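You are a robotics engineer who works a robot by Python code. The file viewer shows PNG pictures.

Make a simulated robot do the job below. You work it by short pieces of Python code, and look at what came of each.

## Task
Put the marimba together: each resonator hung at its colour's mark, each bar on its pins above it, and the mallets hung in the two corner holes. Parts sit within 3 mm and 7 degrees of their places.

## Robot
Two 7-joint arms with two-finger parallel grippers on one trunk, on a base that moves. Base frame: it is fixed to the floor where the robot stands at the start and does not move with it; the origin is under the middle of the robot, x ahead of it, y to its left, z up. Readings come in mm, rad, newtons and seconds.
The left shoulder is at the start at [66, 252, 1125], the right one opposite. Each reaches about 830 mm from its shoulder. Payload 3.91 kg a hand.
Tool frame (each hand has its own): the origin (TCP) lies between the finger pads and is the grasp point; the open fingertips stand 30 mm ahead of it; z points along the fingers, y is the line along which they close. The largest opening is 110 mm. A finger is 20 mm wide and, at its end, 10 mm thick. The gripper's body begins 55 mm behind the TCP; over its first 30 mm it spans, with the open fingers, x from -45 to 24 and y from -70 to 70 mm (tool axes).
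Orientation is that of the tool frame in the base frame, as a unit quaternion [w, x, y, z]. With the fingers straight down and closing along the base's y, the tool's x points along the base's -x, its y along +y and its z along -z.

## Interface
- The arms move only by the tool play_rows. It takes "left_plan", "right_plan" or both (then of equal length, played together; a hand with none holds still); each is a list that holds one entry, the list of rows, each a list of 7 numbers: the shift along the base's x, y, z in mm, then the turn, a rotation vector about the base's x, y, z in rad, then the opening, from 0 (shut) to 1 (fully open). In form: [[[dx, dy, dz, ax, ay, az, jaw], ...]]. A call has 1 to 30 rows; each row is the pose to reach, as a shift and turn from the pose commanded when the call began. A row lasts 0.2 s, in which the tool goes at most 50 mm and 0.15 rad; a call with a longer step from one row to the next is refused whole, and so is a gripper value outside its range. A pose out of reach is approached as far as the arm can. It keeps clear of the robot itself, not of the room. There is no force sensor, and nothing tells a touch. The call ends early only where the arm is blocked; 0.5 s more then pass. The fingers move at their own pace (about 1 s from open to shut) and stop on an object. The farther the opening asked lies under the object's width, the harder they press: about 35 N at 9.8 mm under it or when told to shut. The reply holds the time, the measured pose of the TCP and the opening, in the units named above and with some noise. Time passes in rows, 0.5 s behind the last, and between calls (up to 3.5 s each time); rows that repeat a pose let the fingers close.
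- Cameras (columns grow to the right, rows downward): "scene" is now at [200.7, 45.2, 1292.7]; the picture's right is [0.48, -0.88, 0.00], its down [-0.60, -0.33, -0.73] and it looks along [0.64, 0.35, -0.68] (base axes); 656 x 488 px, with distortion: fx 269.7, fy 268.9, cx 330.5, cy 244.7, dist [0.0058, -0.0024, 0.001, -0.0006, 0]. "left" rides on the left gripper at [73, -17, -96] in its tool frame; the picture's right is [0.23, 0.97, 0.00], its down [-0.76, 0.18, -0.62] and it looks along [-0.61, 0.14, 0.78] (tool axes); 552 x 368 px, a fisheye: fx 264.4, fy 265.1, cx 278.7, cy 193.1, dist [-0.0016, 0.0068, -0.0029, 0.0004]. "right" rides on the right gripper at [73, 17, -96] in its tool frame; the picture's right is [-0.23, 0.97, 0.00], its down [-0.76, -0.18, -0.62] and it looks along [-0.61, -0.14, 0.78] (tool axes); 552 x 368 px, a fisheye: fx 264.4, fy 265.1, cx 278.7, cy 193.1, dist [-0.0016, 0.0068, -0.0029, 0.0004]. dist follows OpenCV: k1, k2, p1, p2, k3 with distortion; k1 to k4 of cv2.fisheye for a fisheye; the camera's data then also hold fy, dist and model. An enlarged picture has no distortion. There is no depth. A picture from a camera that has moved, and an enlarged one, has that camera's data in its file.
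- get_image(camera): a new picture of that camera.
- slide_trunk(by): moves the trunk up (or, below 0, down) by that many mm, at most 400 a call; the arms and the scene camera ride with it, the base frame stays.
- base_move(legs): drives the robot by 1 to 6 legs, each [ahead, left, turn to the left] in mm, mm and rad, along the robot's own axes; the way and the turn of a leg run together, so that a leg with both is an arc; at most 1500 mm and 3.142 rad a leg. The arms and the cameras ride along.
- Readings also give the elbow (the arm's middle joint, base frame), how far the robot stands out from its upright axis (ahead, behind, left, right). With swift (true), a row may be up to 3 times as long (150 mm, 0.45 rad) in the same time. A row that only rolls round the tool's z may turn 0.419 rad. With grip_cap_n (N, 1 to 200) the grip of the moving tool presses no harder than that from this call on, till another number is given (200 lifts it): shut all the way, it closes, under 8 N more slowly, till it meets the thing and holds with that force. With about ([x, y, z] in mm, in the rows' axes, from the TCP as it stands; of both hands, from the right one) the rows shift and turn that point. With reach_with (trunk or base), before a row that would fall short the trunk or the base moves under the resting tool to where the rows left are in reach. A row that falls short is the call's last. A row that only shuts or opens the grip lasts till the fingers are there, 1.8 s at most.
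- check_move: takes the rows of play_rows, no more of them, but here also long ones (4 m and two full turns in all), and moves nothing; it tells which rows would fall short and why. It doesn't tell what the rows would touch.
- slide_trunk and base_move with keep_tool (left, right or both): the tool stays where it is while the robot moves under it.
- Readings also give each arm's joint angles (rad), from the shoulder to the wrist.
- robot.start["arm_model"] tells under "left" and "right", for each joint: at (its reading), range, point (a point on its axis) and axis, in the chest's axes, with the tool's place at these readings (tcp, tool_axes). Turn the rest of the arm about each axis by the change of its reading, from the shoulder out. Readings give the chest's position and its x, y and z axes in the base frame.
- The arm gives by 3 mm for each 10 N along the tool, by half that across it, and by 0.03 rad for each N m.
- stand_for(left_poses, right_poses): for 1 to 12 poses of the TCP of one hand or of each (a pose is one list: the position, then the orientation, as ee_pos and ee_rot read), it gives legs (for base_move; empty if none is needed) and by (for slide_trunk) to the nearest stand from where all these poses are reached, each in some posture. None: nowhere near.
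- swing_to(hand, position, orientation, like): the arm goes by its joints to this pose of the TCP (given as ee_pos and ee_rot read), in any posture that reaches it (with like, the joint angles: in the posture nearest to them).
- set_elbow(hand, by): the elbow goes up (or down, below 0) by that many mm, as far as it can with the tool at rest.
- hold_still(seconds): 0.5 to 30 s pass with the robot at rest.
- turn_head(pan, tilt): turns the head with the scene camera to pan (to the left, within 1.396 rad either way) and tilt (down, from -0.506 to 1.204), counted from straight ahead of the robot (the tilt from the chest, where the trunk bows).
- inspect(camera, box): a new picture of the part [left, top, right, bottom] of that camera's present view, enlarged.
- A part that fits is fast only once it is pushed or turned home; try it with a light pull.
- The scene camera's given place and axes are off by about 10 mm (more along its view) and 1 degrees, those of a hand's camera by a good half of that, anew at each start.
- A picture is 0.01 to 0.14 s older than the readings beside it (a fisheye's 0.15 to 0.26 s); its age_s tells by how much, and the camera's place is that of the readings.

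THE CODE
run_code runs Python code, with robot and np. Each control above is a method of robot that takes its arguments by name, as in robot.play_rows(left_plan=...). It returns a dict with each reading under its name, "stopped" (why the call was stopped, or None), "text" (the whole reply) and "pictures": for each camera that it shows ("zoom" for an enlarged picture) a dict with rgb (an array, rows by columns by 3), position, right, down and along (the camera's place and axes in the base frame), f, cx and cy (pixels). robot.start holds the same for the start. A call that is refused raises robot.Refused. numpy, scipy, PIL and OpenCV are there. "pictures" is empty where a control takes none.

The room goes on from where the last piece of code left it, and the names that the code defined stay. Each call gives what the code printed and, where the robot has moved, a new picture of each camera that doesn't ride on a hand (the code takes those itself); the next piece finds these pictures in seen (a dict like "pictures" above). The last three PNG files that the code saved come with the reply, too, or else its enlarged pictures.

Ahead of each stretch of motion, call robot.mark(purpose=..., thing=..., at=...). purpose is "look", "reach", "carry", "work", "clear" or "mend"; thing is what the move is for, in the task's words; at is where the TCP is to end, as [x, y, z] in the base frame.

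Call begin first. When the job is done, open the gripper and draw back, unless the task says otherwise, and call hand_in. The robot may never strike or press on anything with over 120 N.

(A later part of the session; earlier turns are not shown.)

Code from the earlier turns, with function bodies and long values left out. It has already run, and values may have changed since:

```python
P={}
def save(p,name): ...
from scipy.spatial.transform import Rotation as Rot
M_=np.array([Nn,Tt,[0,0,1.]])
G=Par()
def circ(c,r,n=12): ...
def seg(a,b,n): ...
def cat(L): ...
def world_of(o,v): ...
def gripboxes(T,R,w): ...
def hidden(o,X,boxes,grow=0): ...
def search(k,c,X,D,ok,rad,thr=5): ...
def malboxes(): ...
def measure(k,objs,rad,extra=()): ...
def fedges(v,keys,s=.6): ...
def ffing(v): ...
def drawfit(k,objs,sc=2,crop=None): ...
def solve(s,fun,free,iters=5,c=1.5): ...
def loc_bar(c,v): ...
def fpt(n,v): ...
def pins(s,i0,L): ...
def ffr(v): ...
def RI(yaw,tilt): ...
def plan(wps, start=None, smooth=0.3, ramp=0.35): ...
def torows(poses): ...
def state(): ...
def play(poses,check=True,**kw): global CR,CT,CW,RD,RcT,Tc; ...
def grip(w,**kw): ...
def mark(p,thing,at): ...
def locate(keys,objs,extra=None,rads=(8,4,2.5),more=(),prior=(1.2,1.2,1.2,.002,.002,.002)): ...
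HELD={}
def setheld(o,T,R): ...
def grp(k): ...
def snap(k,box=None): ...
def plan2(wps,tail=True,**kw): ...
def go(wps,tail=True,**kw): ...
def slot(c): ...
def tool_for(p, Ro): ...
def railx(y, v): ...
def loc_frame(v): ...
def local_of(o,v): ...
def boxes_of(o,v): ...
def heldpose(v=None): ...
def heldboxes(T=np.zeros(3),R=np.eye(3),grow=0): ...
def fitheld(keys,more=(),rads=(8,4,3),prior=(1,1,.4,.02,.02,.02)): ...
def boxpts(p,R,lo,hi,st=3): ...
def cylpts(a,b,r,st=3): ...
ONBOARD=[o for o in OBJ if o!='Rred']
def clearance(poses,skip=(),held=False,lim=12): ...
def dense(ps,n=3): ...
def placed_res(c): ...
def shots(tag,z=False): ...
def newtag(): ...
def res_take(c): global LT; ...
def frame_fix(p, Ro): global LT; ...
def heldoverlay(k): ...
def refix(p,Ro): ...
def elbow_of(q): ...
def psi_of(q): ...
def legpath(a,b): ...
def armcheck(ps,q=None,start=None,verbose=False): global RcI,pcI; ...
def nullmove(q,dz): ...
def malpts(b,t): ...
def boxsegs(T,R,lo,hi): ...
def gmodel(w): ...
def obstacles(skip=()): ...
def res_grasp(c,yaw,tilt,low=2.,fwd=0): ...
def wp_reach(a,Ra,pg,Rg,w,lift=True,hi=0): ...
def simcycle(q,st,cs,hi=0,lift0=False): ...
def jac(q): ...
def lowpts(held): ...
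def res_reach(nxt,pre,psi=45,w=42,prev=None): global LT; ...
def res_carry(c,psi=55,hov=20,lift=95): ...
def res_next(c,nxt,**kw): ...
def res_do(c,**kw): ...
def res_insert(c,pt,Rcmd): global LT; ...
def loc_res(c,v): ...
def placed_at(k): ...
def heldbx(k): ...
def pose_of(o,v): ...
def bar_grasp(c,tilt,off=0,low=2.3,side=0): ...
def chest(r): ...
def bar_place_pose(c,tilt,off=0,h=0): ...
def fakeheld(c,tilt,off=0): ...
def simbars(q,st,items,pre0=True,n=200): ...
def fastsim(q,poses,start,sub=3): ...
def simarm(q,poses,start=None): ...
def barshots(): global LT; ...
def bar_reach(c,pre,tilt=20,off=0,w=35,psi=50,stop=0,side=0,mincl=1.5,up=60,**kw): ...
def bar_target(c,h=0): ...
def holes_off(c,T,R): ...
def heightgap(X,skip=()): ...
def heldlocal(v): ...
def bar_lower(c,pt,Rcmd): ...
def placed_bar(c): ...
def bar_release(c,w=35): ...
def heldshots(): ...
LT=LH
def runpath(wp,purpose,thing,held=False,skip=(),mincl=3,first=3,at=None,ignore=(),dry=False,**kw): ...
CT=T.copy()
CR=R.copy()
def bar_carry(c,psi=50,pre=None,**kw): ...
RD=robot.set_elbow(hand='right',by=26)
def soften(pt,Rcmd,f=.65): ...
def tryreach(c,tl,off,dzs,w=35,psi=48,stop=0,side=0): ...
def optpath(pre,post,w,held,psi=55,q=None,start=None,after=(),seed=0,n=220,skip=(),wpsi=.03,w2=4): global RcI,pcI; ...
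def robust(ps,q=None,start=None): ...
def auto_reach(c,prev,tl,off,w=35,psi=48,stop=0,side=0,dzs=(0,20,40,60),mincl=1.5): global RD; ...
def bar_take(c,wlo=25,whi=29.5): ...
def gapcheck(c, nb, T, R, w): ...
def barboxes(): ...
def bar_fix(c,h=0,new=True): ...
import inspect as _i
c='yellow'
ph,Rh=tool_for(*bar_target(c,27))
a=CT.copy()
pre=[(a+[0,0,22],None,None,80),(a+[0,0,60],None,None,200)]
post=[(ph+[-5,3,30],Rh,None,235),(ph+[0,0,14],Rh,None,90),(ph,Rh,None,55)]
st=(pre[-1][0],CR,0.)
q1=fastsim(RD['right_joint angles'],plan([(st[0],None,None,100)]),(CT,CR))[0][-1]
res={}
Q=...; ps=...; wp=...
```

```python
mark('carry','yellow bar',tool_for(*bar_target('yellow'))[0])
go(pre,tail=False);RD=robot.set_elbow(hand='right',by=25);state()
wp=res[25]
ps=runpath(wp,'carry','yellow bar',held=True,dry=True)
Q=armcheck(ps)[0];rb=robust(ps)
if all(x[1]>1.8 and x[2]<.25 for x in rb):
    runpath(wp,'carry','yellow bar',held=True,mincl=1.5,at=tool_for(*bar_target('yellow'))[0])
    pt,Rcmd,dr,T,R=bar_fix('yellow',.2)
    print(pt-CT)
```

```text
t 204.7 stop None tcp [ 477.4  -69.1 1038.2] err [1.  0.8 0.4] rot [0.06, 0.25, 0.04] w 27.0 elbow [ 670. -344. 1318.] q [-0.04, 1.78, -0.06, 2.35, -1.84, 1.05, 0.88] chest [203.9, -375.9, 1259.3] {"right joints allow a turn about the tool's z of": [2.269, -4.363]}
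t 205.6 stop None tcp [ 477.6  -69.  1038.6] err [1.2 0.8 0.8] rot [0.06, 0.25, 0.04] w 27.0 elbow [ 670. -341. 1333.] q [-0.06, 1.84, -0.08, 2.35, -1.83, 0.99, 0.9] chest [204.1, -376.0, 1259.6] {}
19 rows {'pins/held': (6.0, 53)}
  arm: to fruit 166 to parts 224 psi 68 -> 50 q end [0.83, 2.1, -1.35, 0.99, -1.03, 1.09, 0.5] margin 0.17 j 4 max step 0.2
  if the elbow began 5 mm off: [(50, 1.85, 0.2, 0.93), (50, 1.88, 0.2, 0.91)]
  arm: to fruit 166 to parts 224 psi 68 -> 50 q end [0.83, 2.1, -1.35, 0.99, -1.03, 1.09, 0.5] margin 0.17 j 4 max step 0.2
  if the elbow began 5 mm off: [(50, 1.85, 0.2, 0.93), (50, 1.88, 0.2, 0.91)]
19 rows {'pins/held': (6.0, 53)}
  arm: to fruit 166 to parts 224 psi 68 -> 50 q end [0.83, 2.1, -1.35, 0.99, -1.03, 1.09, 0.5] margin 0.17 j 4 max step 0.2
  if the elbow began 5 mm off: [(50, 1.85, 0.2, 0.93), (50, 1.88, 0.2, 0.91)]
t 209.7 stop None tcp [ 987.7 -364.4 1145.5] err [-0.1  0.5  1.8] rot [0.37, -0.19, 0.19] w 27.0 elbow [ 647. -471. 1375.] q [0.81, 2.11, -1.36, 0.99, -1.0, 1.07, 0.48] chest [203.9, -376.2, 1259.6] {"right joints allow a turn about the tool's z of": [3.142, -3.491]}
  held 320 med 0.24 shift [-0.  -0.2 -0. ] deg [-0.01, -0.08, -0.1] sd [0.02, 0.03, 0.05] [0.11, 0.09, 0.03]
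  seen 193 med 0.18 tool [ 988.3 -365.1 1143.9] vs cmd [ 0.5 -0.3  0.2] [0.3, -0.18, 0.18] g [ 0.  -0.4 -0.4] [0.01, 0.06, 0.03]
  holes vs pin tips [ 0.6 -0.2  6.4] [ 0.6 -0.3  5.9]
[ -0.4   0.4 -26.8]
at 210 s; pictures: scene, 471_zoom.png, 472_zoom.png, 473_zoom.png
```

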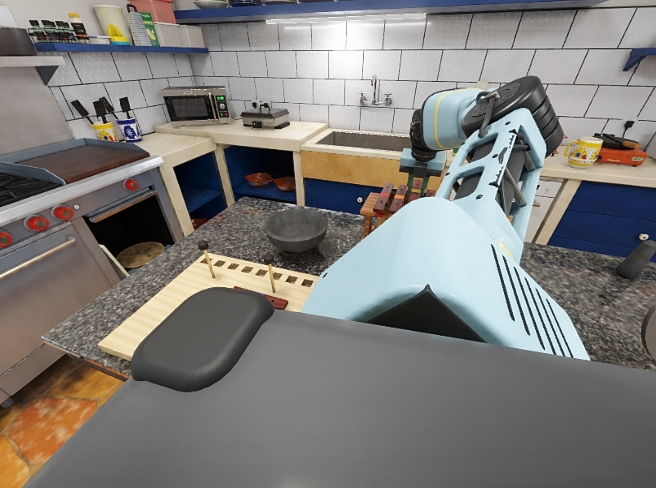

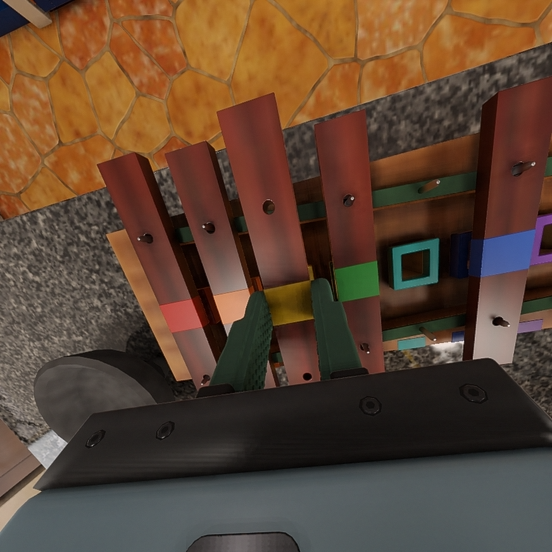

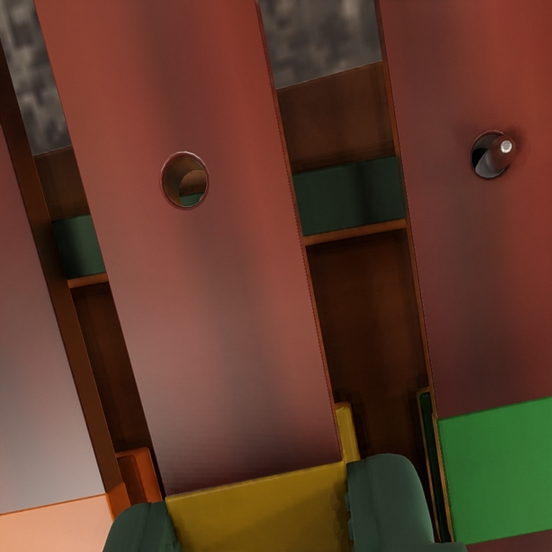

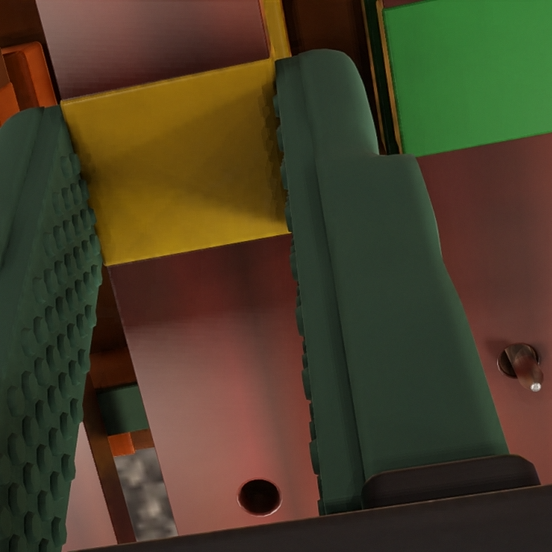

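```python
d,dr=bar_lower('yellow',*soften(pt,Rcmd))
```

```text
t 211.2 stop None tcp [ 986.9 -364.8 1118. ] err [-0.6 -0.2  1. ] rot [0.57, 0.12, -0.12] w 27.0 elbow [ 650. -473. 1365.] q [0.83, 2.08, -1.42, 1.0, -1.0, 1.03, 0.5] chest [203.9, -376.3, 1259.6] {"right joints allow a turn about the tool's z of": [3.316, -3.491]}
  held 320 med 0.28 shift [ 0.  0. -0.] deg [-0.03, -0.01, -0.01] sd [0.02, 0.03, 0.05] [0.11, 0.1, 0.03]
  seen 160 med 0.19 tool [ 987.3 -364.3 1118.8] vs cmd [-0.2  0.3  1.8] [0.47, 0.14, -0.19] g [-0.5  0.9 -1.6] [0.0, 0.07, 0.11]
  holes vs pin tips [ -0.7   0.2 -19.2] [ -0.7   0.9 -18.8]
  bar rel place [-0.6  0.5  2. ]
at 211 s; pictures: scene, 478_zoom.png, 479_zoom.png, 480_zoom.png
```

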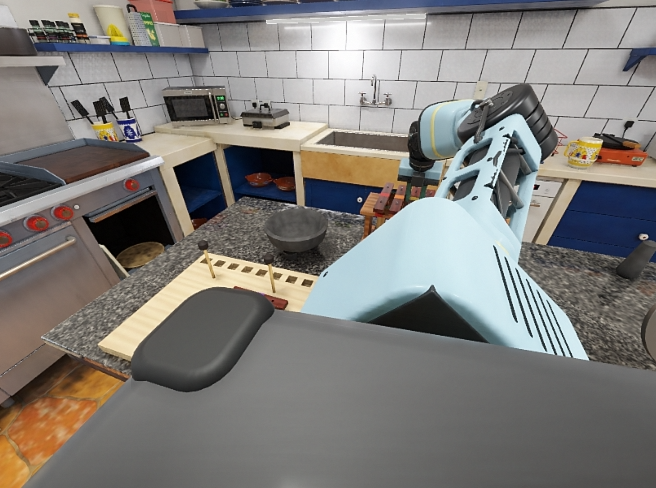

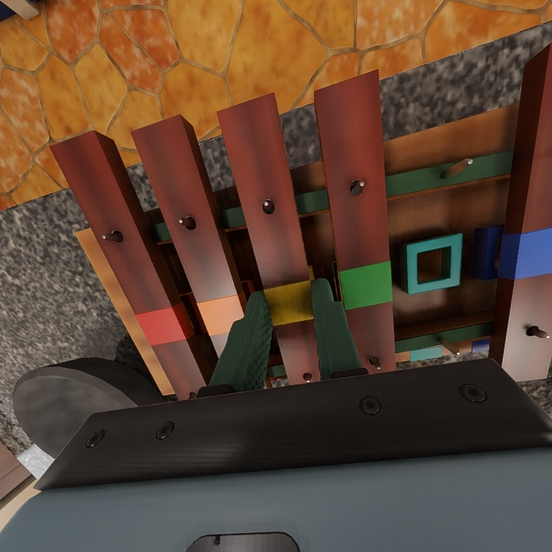

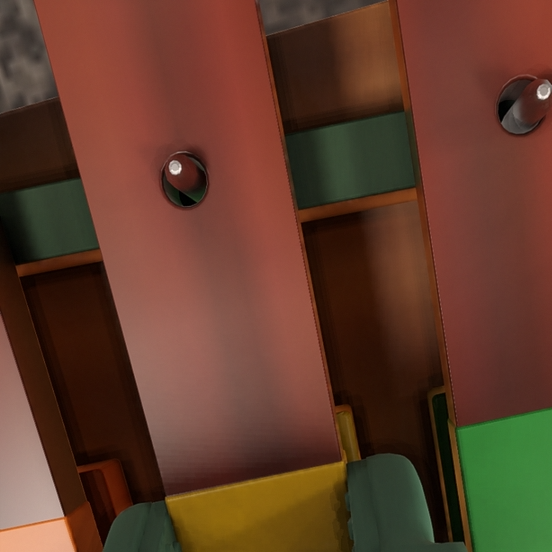

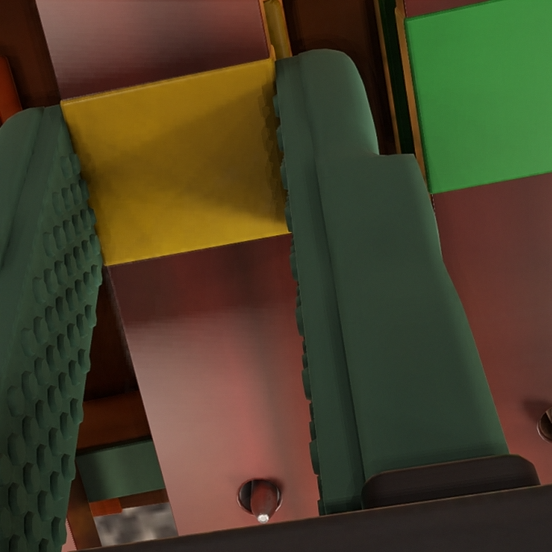

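```python
T,R,pg,Rg=auto_reach('teal','yellow',17,0,psi=44,stop=13,side=2.4)
print(gapcheck('teal','purple',T,R,RD['right_width']), psi_of(np.array(RD['right_joint angles'])))
save(drawfit(LT,ONBOARD),'a.png')
```

```text
arm: to fruit 172 to parts 439 psi 47 -> 47 q end [0.82, 2.08, -1.42, 1.0, -1.0, 1.02, 0.5] margin 0.49 j 2 max step 0
raise 0 psi 49
  via [-186.  128.   76.   24. -139.   93.   51.   12.] cost 5.29
  arm: to fruit 142 to parts 142 psi 49 -> 51 q end [-0.16, 1.99, -0.27, 2.15, -1.8, 0.63, 0.8] margin 0.12 j 2 max step 0.21
  if the elbow began 5 mm off: [(59, 1.89, 0.21, 0.74), (44, 2.1, 0.21, 0.52)]
t 211.8 stop None tcp [ 986.9 -364.7 1118. ] err [-0.6 -0.1  1. ] rot [0.44, 0.02, -0.14] w 35.0 elbow [ 651. -471. 1366.] q [0.82, 2.08, -1.42, 1.0, -1.0, 1.02, 0.5] chest [203.9, -376.3, 1259.6] {"right joints allow a turn about the tool's z of": [3.316, -3.491]}
22 rows {'Bpurple/tip': (2.9, 62), 'Byellow/tip': (4.8, 0), 'Bgreen/tip': (5.4, 0), 'Borange/tip': (5.5, 0), 'Bpurple/tip2': (6.8, 62), 'Bgreen/tip2': (7.6, 0), 'Borange/tip2': (7.9, 0)}
  arm: to fruit 142 to parts 142 psi 47 -> 51 q end [-0.17, 2.0, -0.27, 2.15, -1.8, 0.63, 0.8] margin 0.12 j 2 max step 0.21
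  if the elbow began 5 mm off: [(59, 1.89, 0.21, 0.74), (43, 2.09, 0.21, 0.5)]
t 216.9 stop None tcp [547.2 -54.8 991. ] err [1.  0.6 0.2] rot [-0.04, 0.35, -0.08] w 35.0 elbow [ 673. -362. 1304.] q [0.13, 1.74, -0.39, 2.15, -1.84, 0.91, 0.7] chest [203.9, -376.3, 1259.7] {"right joints allow a turn about the tool's z of": [2.269, -5.061]}
Traceback (most recent call last):
  File "code109", line 1, in <module>
    T,R,pg,Rg=auto_reach('teal','yellow',17,0,psi=44,stop=13,side=2.4)
              ~~~~~~~~~~^^^^^^^^^^^^^^^^^^^^^^^^^^^^^^^^^^^^^^^^^^^^^^
  File "code95", line 59, in auto_reach
    runpath(pre+wp,'reach',c+' bar',skip=['B'+c],ignore=list(PLACED),mincl=mincl,at=pg)
    ~~~~~~~^^^^^^^^^^^^^^^^^^^^^^^^^^^^^^^^^^^^^^^^^^^^^^^^^^^^^^^^^^^^^^^^^^^^^^^^^^^^
  File "code86", line 10, in runpath
    dq=np.abs(np.array(RD['right_joint angles'])-Q[-1]).max();assert dq<.25,dq
                                                                     ^^^^^^
AssertionError: 0.3002475480310841
at 217 s; pictures: scene
```

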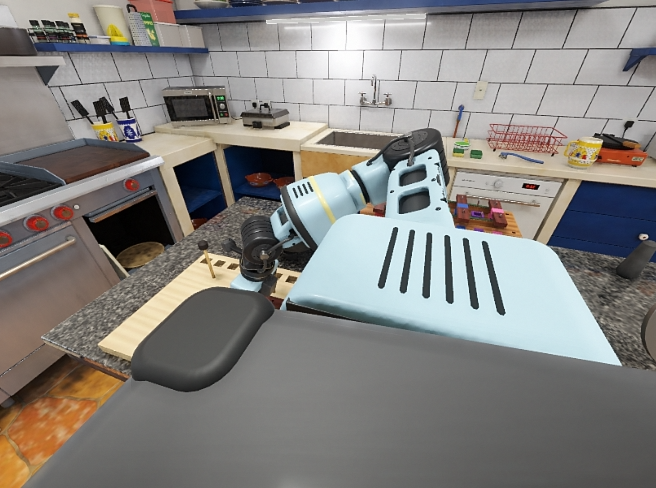

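```python
pg,Rg=bar_grasp('teal',17,0,side=2.4)
T,R=locate(barshots(),ONBOARD);print('tool vs grasp',T-pg)
print(gapcheck('teal','purple',T,R,RD['right_width']), psi_of(np.array(RD['right_joint angles'])))
save(drawfit(LT,ONBOARD),'a.png')
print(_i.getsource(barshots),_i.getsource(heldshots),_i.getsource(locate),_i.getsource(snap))
```

```text
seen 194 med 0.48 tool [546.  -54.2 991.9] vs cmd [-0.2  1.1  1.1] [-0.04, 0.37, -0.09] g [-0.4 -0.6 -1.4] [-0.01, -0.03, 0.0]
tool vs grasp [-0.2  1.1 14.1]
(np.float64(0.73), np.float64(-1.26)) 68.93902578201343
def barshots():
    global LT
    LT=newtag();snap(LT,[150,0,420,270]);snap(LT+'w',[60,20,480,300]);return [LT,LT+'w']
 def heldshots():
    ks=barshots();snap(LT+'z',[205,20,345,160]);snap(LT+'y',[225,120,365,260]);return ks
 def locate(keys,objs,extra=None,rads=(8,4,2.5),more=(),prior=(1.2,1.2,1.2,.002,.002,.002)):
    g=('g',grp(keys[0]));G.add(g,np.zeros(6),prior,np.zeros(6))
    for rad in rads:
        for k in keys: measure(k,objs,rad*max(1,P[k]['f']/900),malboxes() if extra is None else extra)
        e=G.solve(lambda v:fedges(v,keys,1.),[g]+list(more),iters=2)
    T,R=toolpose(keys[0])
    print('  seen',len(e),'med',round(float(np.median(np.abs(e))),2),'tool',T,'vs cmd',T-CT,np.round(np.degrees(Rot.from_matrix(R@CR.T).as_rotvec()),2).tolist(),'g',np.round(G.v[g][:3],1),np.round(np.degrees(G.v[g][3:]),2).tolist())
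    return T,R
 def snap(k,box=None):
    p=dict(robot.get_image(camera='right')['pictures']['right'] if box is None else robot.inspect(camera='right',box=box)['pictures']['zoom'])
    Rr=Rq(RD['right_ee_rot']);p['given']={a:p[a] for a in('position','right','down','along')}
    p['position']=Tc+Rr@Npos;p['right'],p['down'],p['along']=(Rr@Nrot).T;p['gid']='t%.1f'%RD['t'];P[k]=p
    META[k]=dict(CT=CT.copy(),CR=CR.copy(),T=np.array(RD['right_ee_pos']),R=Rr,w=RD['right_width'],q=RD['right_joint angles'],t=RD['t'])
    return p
at 217 s; pictures: a.png
```

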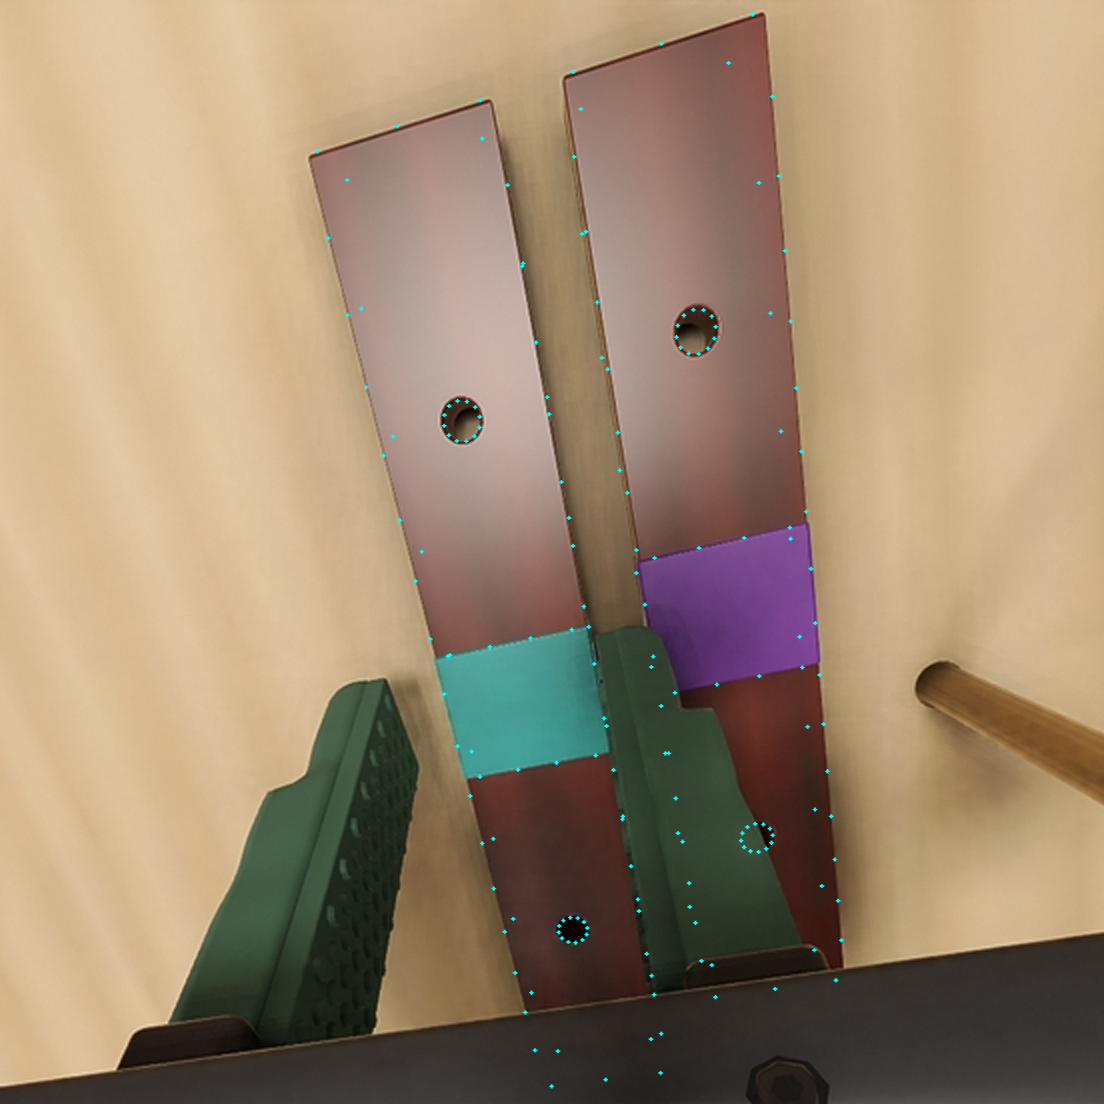

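```python
mark('reach','teal bar',pg)
tg=pg+[.2,0,0]
go([(tg+[0,0,11],None,None,25),(tg+[0,0,4],None,None,18),(tg,None,None,22)])
T,R=locate(barshots(),['Bteal']);print('tool vs grasp',T-pg)
save(drawfit(LT,ONBOARD),'a.png')
```

```text
t 218.2 stop None tcp [546.  -56.2 988.3] err [-0.4 -0.8 10.5] rot [0.09, -0.97, -0.27] w 35.1 elbow [ 673. -357. 1294.] q [0.12, 1.72, -0.38, 2.15, -1.89, 0.93, 0.71] chest [203.8, -378.0, 1260.5] {"right joints allow a turn about the tool's z of": [2.269, -5.061]}
Traceback (most recent call last):
  File "code111", line 3, in <module>
    go([(tg+[0,0,11],None,None,25),(tg+[0,0,4],None,None,18),(tg,None,None,22)])
    ~~^^^^^^^^^^^^^^^^^^^^^^^^^^^^^^^^^^^^^^^^^^^^^^^^^^^^^^^^^^^^^^^^^^^^^^^^^^
  File "code39", line 21, in go
    def go(wps,tail=True,**kw): play(plan2(wps,tail),**kw)
                                ~~~~^^^^^^^^^^^^^^^^^^^^^^
  File "code37", line 35, in play
    if RD['stopped'] or np.linalg.norm(M_@RD['right_ee_pos']-CT)>8: raise Exception(RD['text'])
                                                                    ^^^^^^^^^^^^^^^^^^^^^^^^^^^
Exception: t: 218.2
left_ee_pos: [-270.0, -127.1, 1277.7]
left_ee_rot: [0.002, 0.804, -0.595, 0.001]
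left_width: 110.1
left_joint angles: [-0.127, 2.196, 0.522, 1.845, -0.942, 1.576, -2.618]
left_elbow: [-316.9, -426.8, 1450.8]
right_ee_pos: [540.3, 96.5, 988.3]
right_ee_rot: [-0.113, 0.6, 0.786, 0.097]
right_width: 35.1
right_joint angles: [0.124, 1.717, -0.379, 2.152, -1.89, 0.934, 0.714]
right_elbow: [745.6, -157.4, 1294.3]
right joints allow a turn about the tool's z of: [2.269, -5.061]
trunk travel left (down, up): [-510.0, 5.0]
robot x, y, heading: [202.6, -361.8, 1.87]
stands out: [413.0, 280.0, 595.0, 652.0]
chest position: [203.8, -378.0, 1260.5]
chest axes: [[-0.2878, 0.9478, -0.1375], [-0.9568, -0.2907, -0.0013], [-0.0412, 0.1312, 0.9905]]
head pan, tilt: [-1.25, 0.618]
at 218 s; pictures: scene
```

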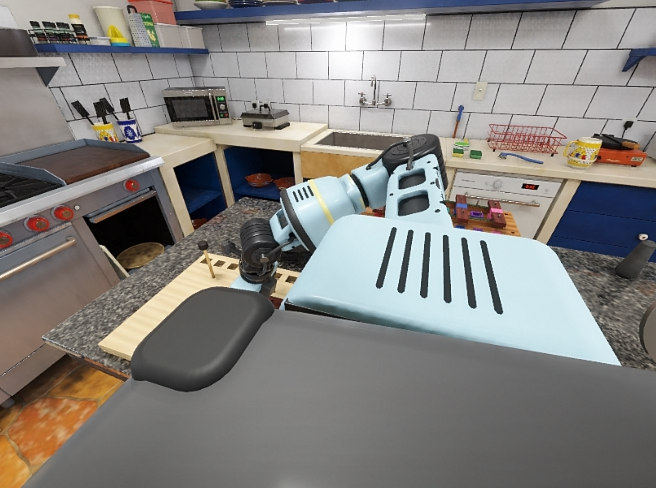

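```python
ks=heldshots();snap('gapz',[275,130,335,190])
T,R=locate(ks,ONBOARD,prior=(2,2,2,.003,.003,.003));print('tool vs grasp',T-pg)
print(gapcheck('teal','purple',T,R,RD['right_width']))
print('lowest corner z',(T+R@[-10,17.5,30])[2],(T+R@[-10,27.5,30])[2])
save(drawfit(LT,ONBOARD),'a.png');save(P['gapz']['rgb'],'b.png')
```

```text
seen 195 med 0.51 tool [545.6 -55.1 988.9] vs cmd [-0.8  0.2 11.1] [0.13, -0.88, -0.13] g [ -1.3   4.1 -10.2] [0.01, -0.03, -0.17]
tool vs grasp [-0.6  0.2 11.1]
(np.float64(1.03), np.float64(-1.39))
lowest corner z 957.5731052843033 957.7267742723769
at 218 s; pictures: a.png, b.png
```

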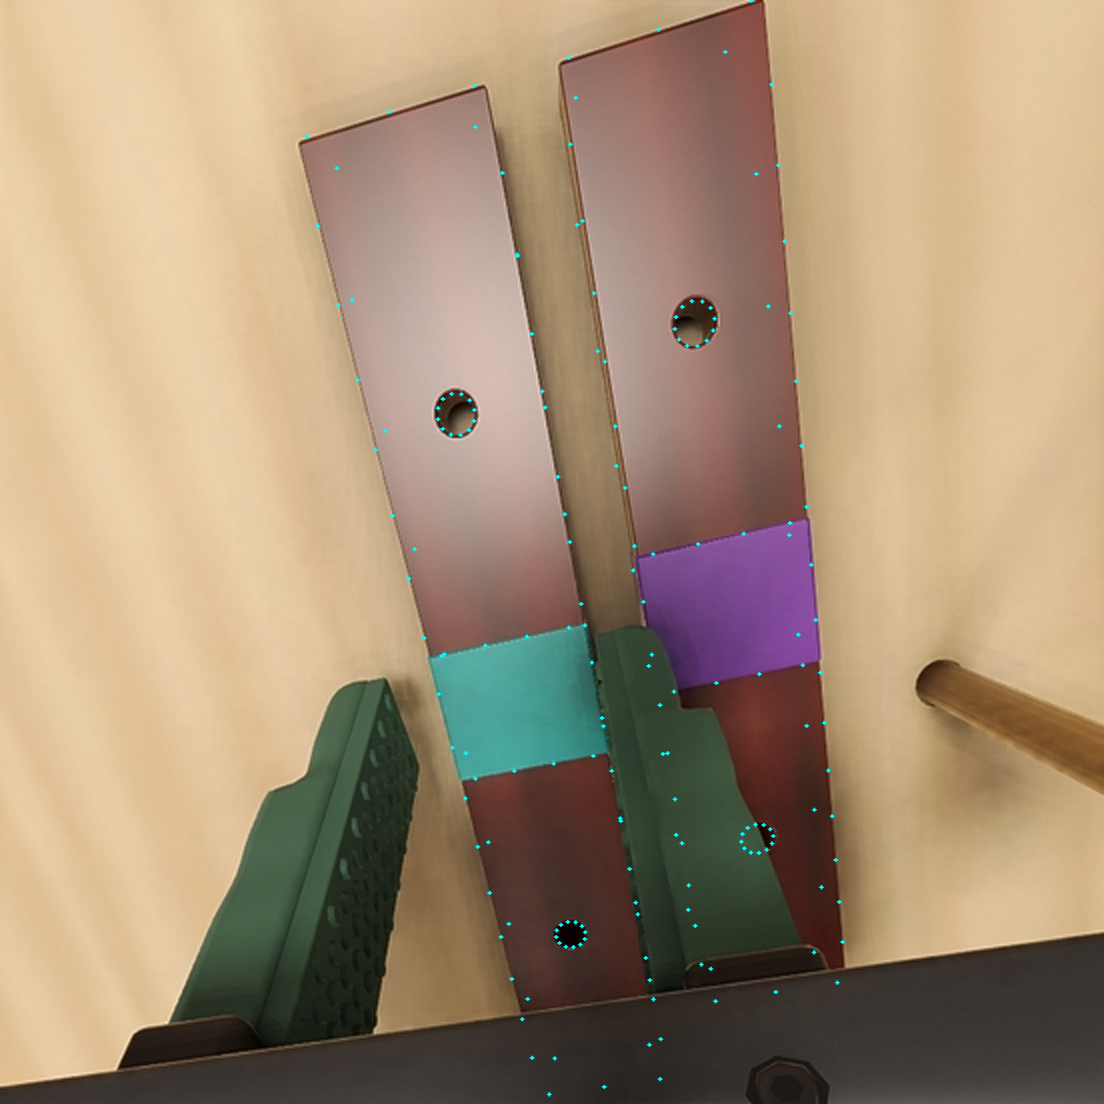

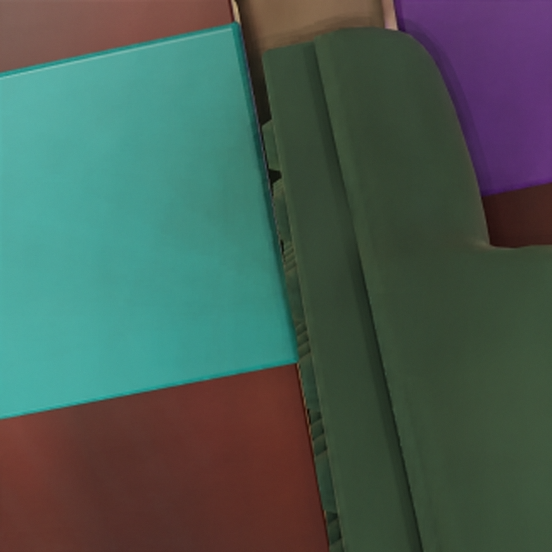

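```python
def endgrasp(front=-119.6,tl=17):
    off=-78
    for i in range(3):
        p,R=bar_grasp('teal',tl,off,low=2.8);off+=front-(p+R@[10,22,30])[1]
    return p,R,off
p2,R2,off=endgrasp();print(p2,off)
pp,Rp=pose_of('Bpurple',G.v);print('purple near corner',pp+Rp@[-G.v['Lpurple'][0]/2,14,0]);pp,Rp=pose_of('Bteal',G.v);print('teal end',pp+Rp@[-G.v['Lteal'][0]/2,-14,0])
a=CT.copy()
wp=[(a+[0,0,19],None,None,70),(p2+[0,0,22],R2,None,170),(p2+[0,0,15],R2,None,45)]
ps=plan2(wp);print(len(ps),clearance(dense(ps)[5:],lim=14));armcheck(ps)
print(clearance([(p2,R2,35)],lim=14))
mark('mend','teal bar',p2);play(ps)
T,R=locate(barshots(),ONBOARD);print('tool vs grasp',T-p2,'front corner',T+R@[10,22,30])
save(drawfit(LT,ONBOARD),'a.png')
```

```text
[ 547.7 -137.7  978.3] -82.35838592601466
purple near corner [ 572.8 -117.2  956. ]
teal end [ 561.8 -135.   956. ]
8 {'Bpurple/tip': (3.8, 0), 'Bteal/tip': (4.0, 0), 'Bpurple/tip2': (7.8, 0), 'Bteal/tip2': (7.9, 0), 'MR/rail': (10.0, 2), 'MR/body': (12.8, 0)}
  arm: to fruit 93 to parts 136 psi 71 -> 48 q end [0.28, 2.04, -0.8, 2.36, -1.99, 0.58, 0.88] margin 0.15 j 4 max step 0.14
{'Bpurple/tip': (2.4, 0), 'Bpurple/tip2': (2.7, 0), 'Bteal/tip': (3.5, 0), 'Bteal/tip2': (3.5, 0)}
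t 220.0 stop None tcp [ 547.4 -137.2  995.2] err [-0.4  0.5  1.9] rot [-0.23, 0.22, -0.19] w 35.1 elbow [ 649. -388. 1395.] q [0.3, 2.05, -0.82, 2.37, -1.97, 0.58, 0.86] chest [204.4, -375.8, 1259.6] {"right joints allow a turn about the tool's z of": [2.269, -4.887]}
  seen 176 med 0.56 tool [ 547.  -137.7  995.5] vs cmd [-0.8  0.1  2.1] [-0.13, 0.24, -0.06] g [-0.9  1.1 -1.9] [0.09, 0.02, -0.14]
tool vs grasp [-0.8  0.1 17.1] front corner [ 569.1 -119.6  969.6]
at 220 s; pictures: scene, a.png
```

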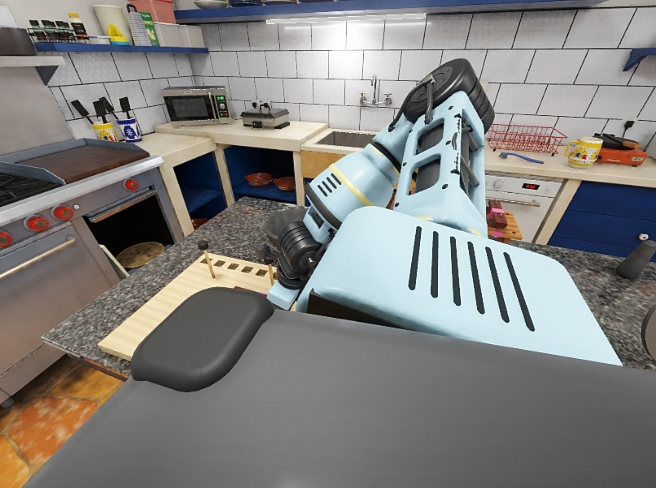

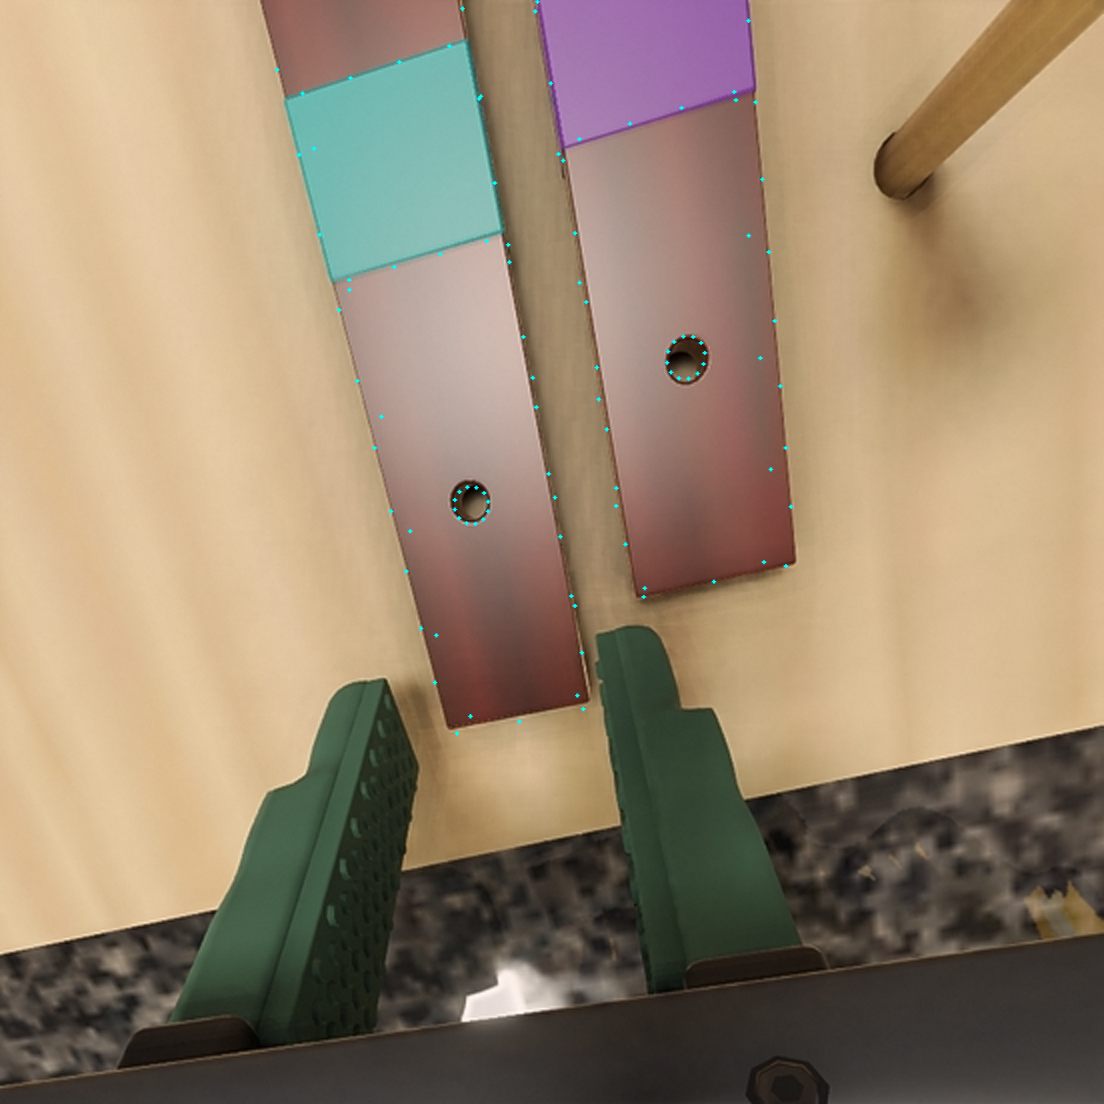

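```python
tg=p2+[.5,.5,-.3]
mark('reach','teal bar',tg)
go([(tg+[0,0,11],None,None,35),(tg,None,None,35)])
assert (M_@RD['right_ee_pos']-CT)[2]<3
dr=bar_take('teal');save(drawfit(LT+'w',ONBOARD),'a.png')
```

```text
t 221.2 stop None tcp [ 547.6 -137.4  978.9] err [-0.6 -0.2  0.9] rot [-0.23, 0.22, -0.19] w 35.1 elbow [ 656. -386. 1374.] q [0.29, 2.0, -0.83, 2.35, -2.03, 0.6, 0.89] chest [204.4, -375.9, 1259.6] {"right joints allow a turn about the tool's z of": [2.269, -4.887]}
t 221.8 stop None tcp [ 547.6 -137.4  978.9] err [-0.6 -0.2  0.9] rot [-0.23, 0.22, -0.19] w 26.9 elbow [ 656. -386. 1374.] q [0.29, 2.0, -0.83, 2.35, -2.03, 0.6, 0.89] chest [204.4, -375.9, 1259.7] {"right joints allow a turn about the tool's z of": [2.269, -4.887]}
  seen 152 med 0.67 tool [ 548.3 -136.8  978.2] vs cmd [0.1 0.4 0.2] [-0.25, 0.16, -0.01] g [-0.3 -0.4 -0.3] [-0.01, 0.13, -0.14]
  held 340 med 0.35 shift [ 0.6  0.5 -0.7] deg [-0.26, -0.1, 0.36] sd [0.02, 0.03, 0.08] [0.16, 0.09, 0.04]
  held at [79.1 -0.9 47.7] in world [548.3 -47.2 955.3] [-0.13, -0.28, 89.77]
at 222 s; pictures: scene, a.png
```

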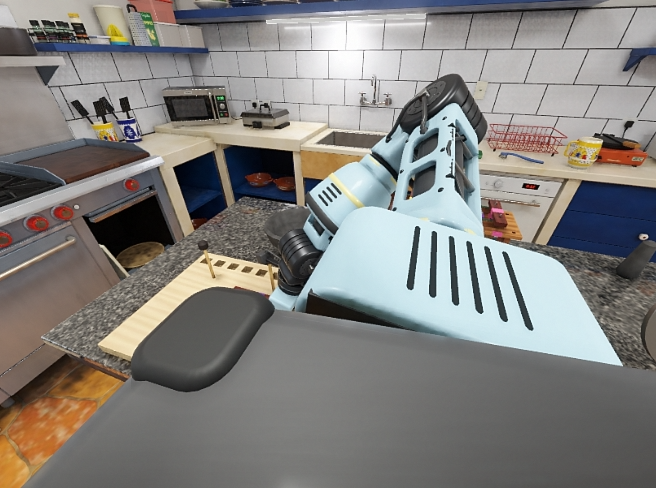

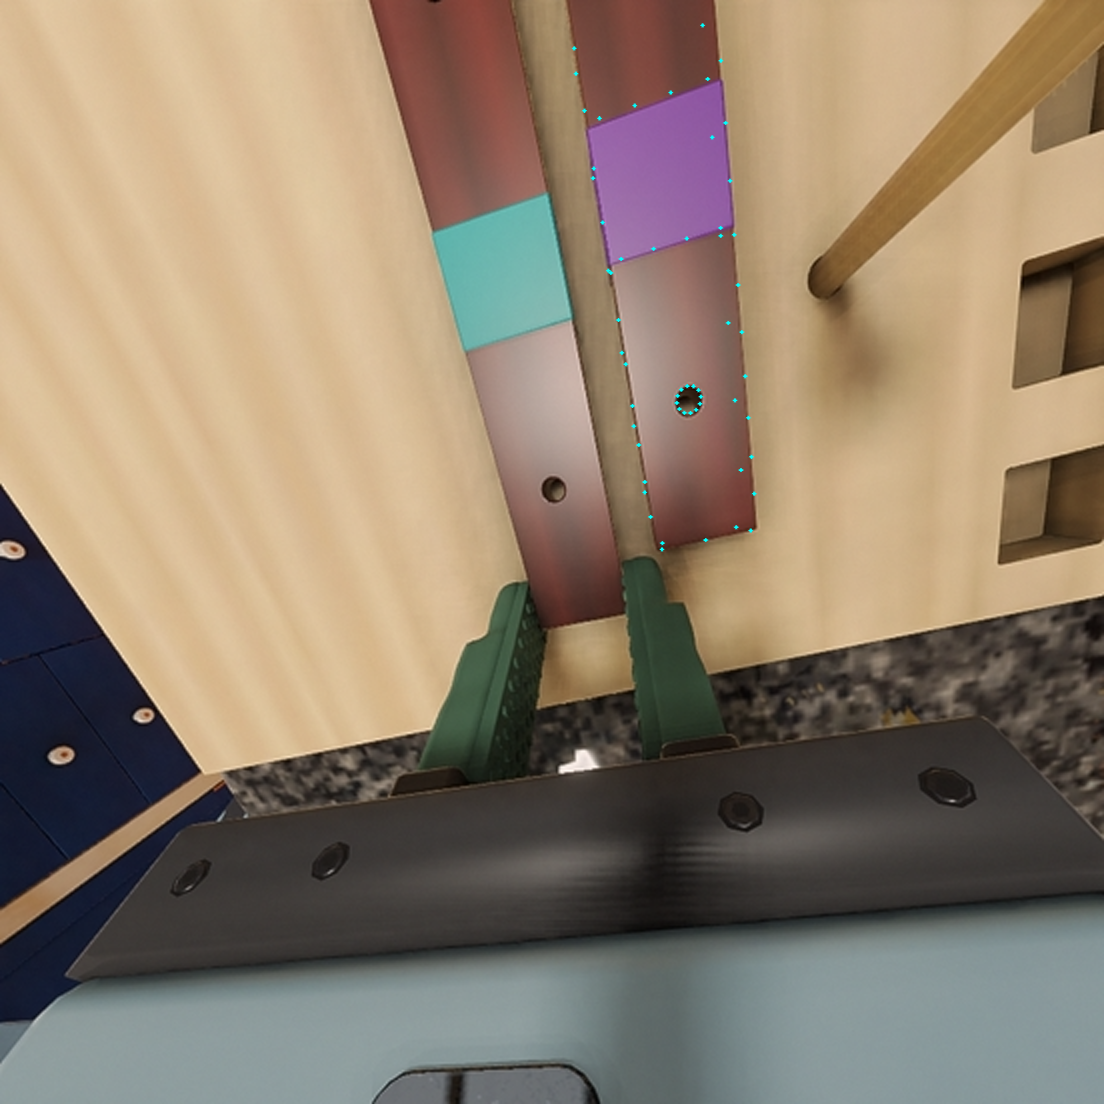

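```python
mark('carry','teal bar',tool_for(*bar_target('teal'))[0])
a=CT.copy();go([(a+[0,0,20],None,None,70)])
p0,R0h=HELD['p'].copy(),HELD['R'].copy()
ks=heldshots();snap(LT+'t',[140,0,300,110])
dr=fitheld([LT,LT+'w',LT+'z',LT+'y',LT+'t'],rads=(12,5,2.5),prior=(1.5,1,2,.003,.03,.01))
print(HELD['p']-p0,np.degrees(Rot.from_matrix(HELD['R']@R0h.T).as_rotvec()).round(2).tolist())
save(dr(LT),'a.png');save(dr(LT+'t'),'b.png')
```

```text
t 222.7 stop None tcp [ 549.3 -138.6  997.9] err [ 1.  -1.4 -0.1] rot [-0.3, 0.32, -0.18] w 26.9 elbow [ 646. -390. 1396.] q [0.3, 2.07, -0.81, 2.38, -1.94, 0.57, 0.85] chest [203.7, -374.0, 1258.4] {"right joints allow a turn about the tool's z of": [2.269, -4.887]}
  held 445 med 0.36 shift [ 0.1  0.1 -0.7] deg [-0.12, 0.72, 0.09] sd [0.02, 0.03, 0.07] [0.15, 0.11, 0.03]
[-0.1 -0.1  0.7] [-0.1, -0.72, -0.12]
at 223 s; pictures: scene, a.png, b.png
```

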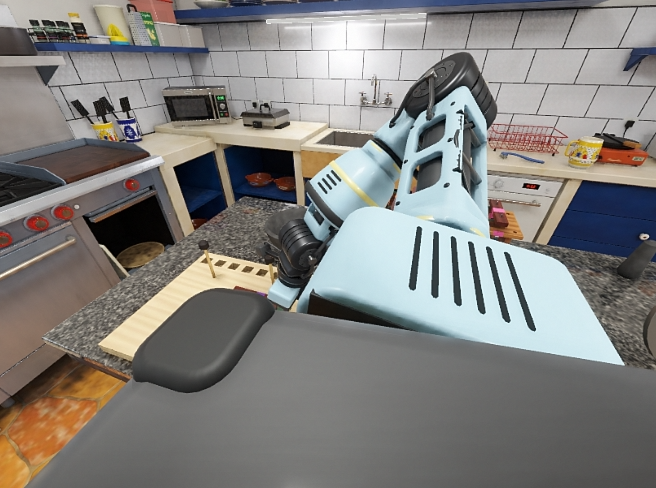

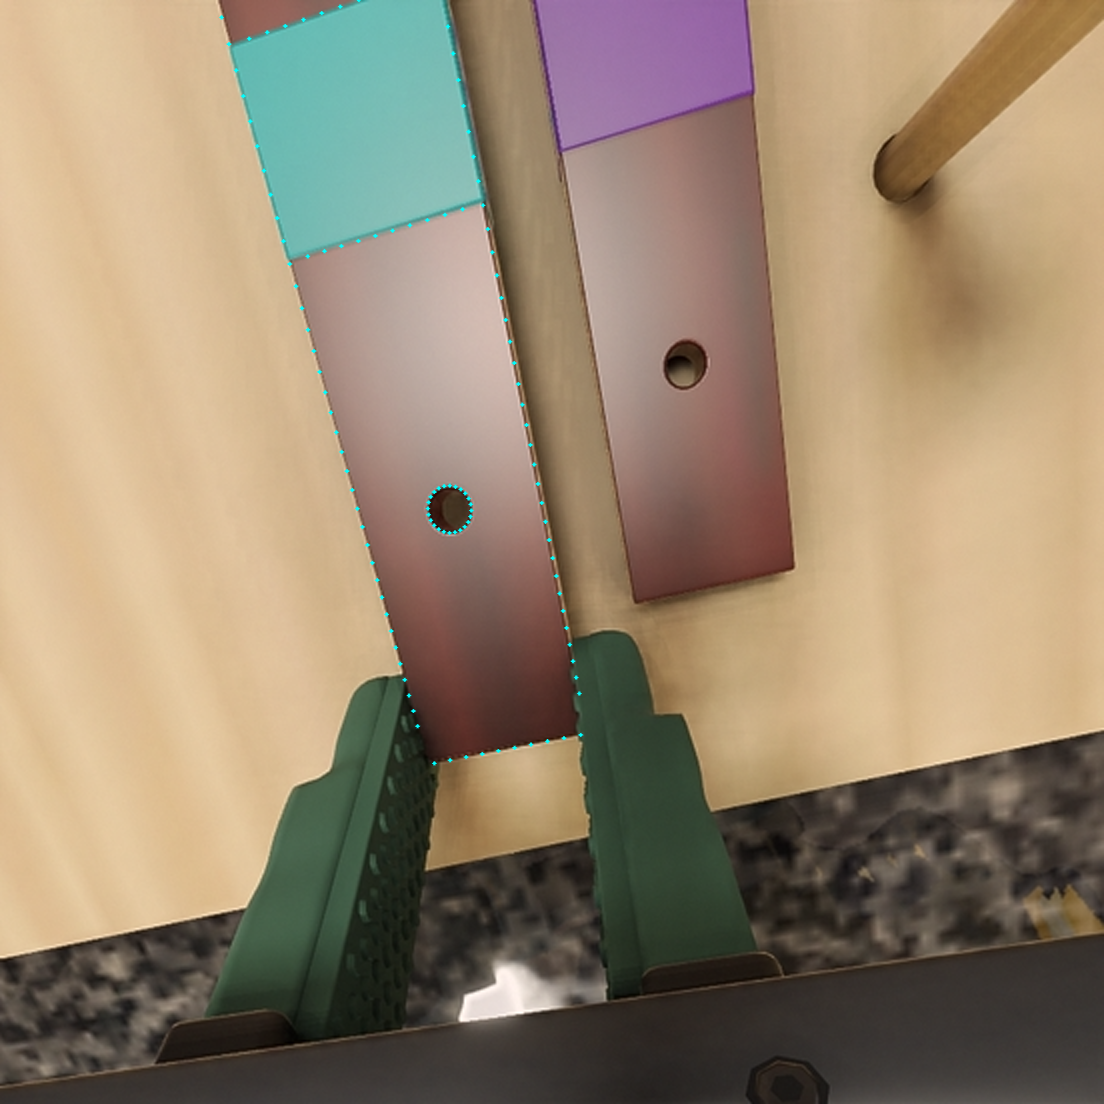

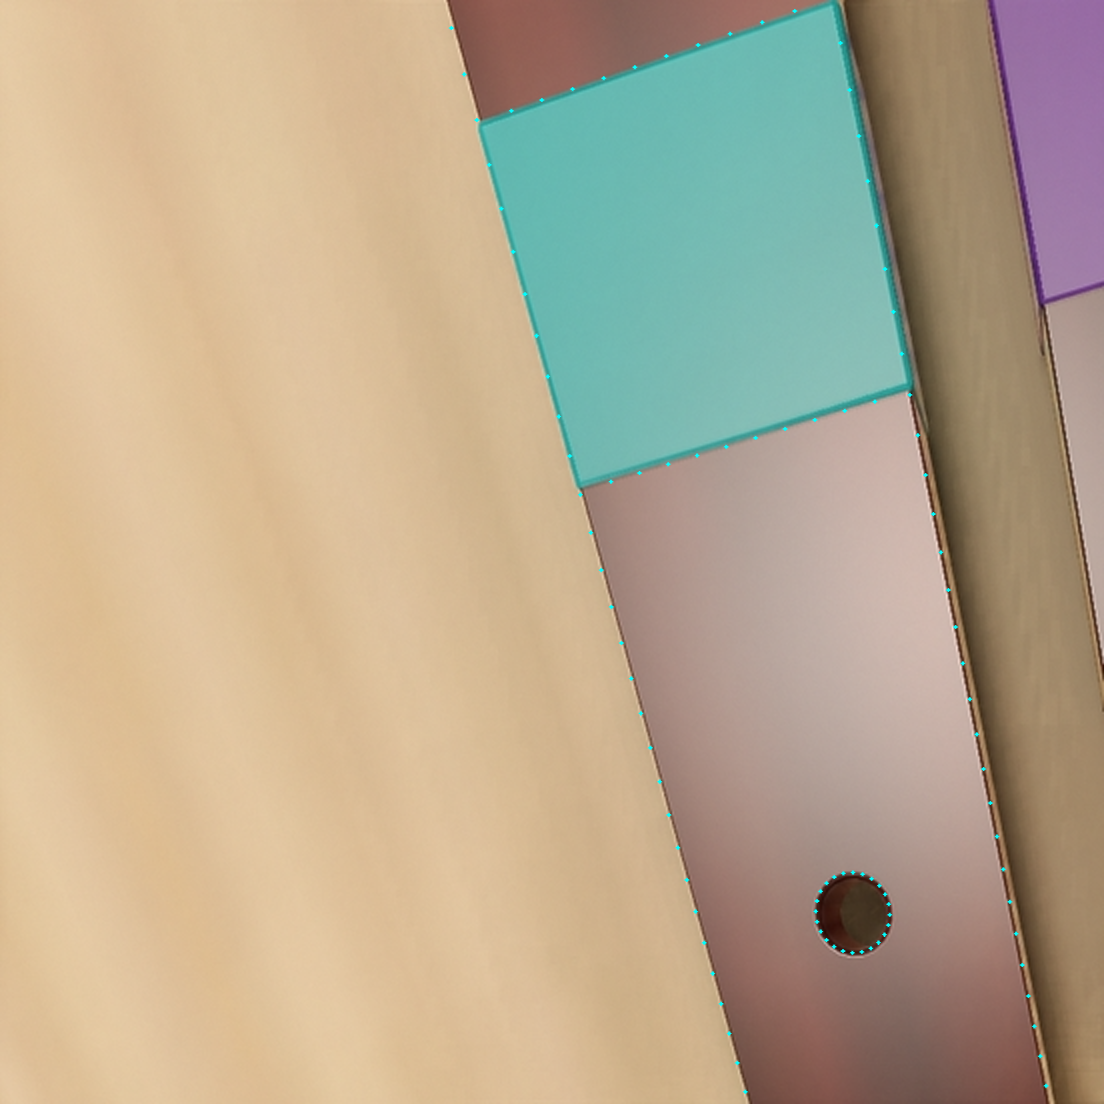

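```python
p0,R0h=HELD['p'].copy(),HELD['R'].copy()
RD=robot.hold_still(seconds=1.0);state()
ks=heldshots();snap(LT+'t',[140,0,300,110])
dr=fitheld([LT,LT+'w',LT+'z',LT+'y',LT+'t'],rads=(12,5,2.5),prior=(1.5,1,2,.003,.03,.01))
print(HELD['p']-p0,np.degrees(Rot.from_matrix(HELD['R']@R0h.T).as_rotvec()).round(2).tolist())
save(dr(LT+'w'),'a.png')
```

```text
t 223.7 stop None tcp [ 548.6 -136.6  998.8] err [0.4 0.6 0.8] rot [-0.3, 0.32, -0.18] w 26.9 elbow [ 647. -388. 1398.] q [0.3, 2.07, -0.81, 2.38, -1.94, 0.57, 0.85] chest [203.6, -373.9, 1258.4] {}
  held 445 med 0.36 shift [ 0.  0. -0.] deg [-0.15, -0.05, -0.02] sd [0.02, 0.03, 0.07] [0.15, 0.11, 0.03]
[ 0. -0.  0.] [-0.15, 0.05, -0.02]
at 224 s; pictures: scene, a.png
```

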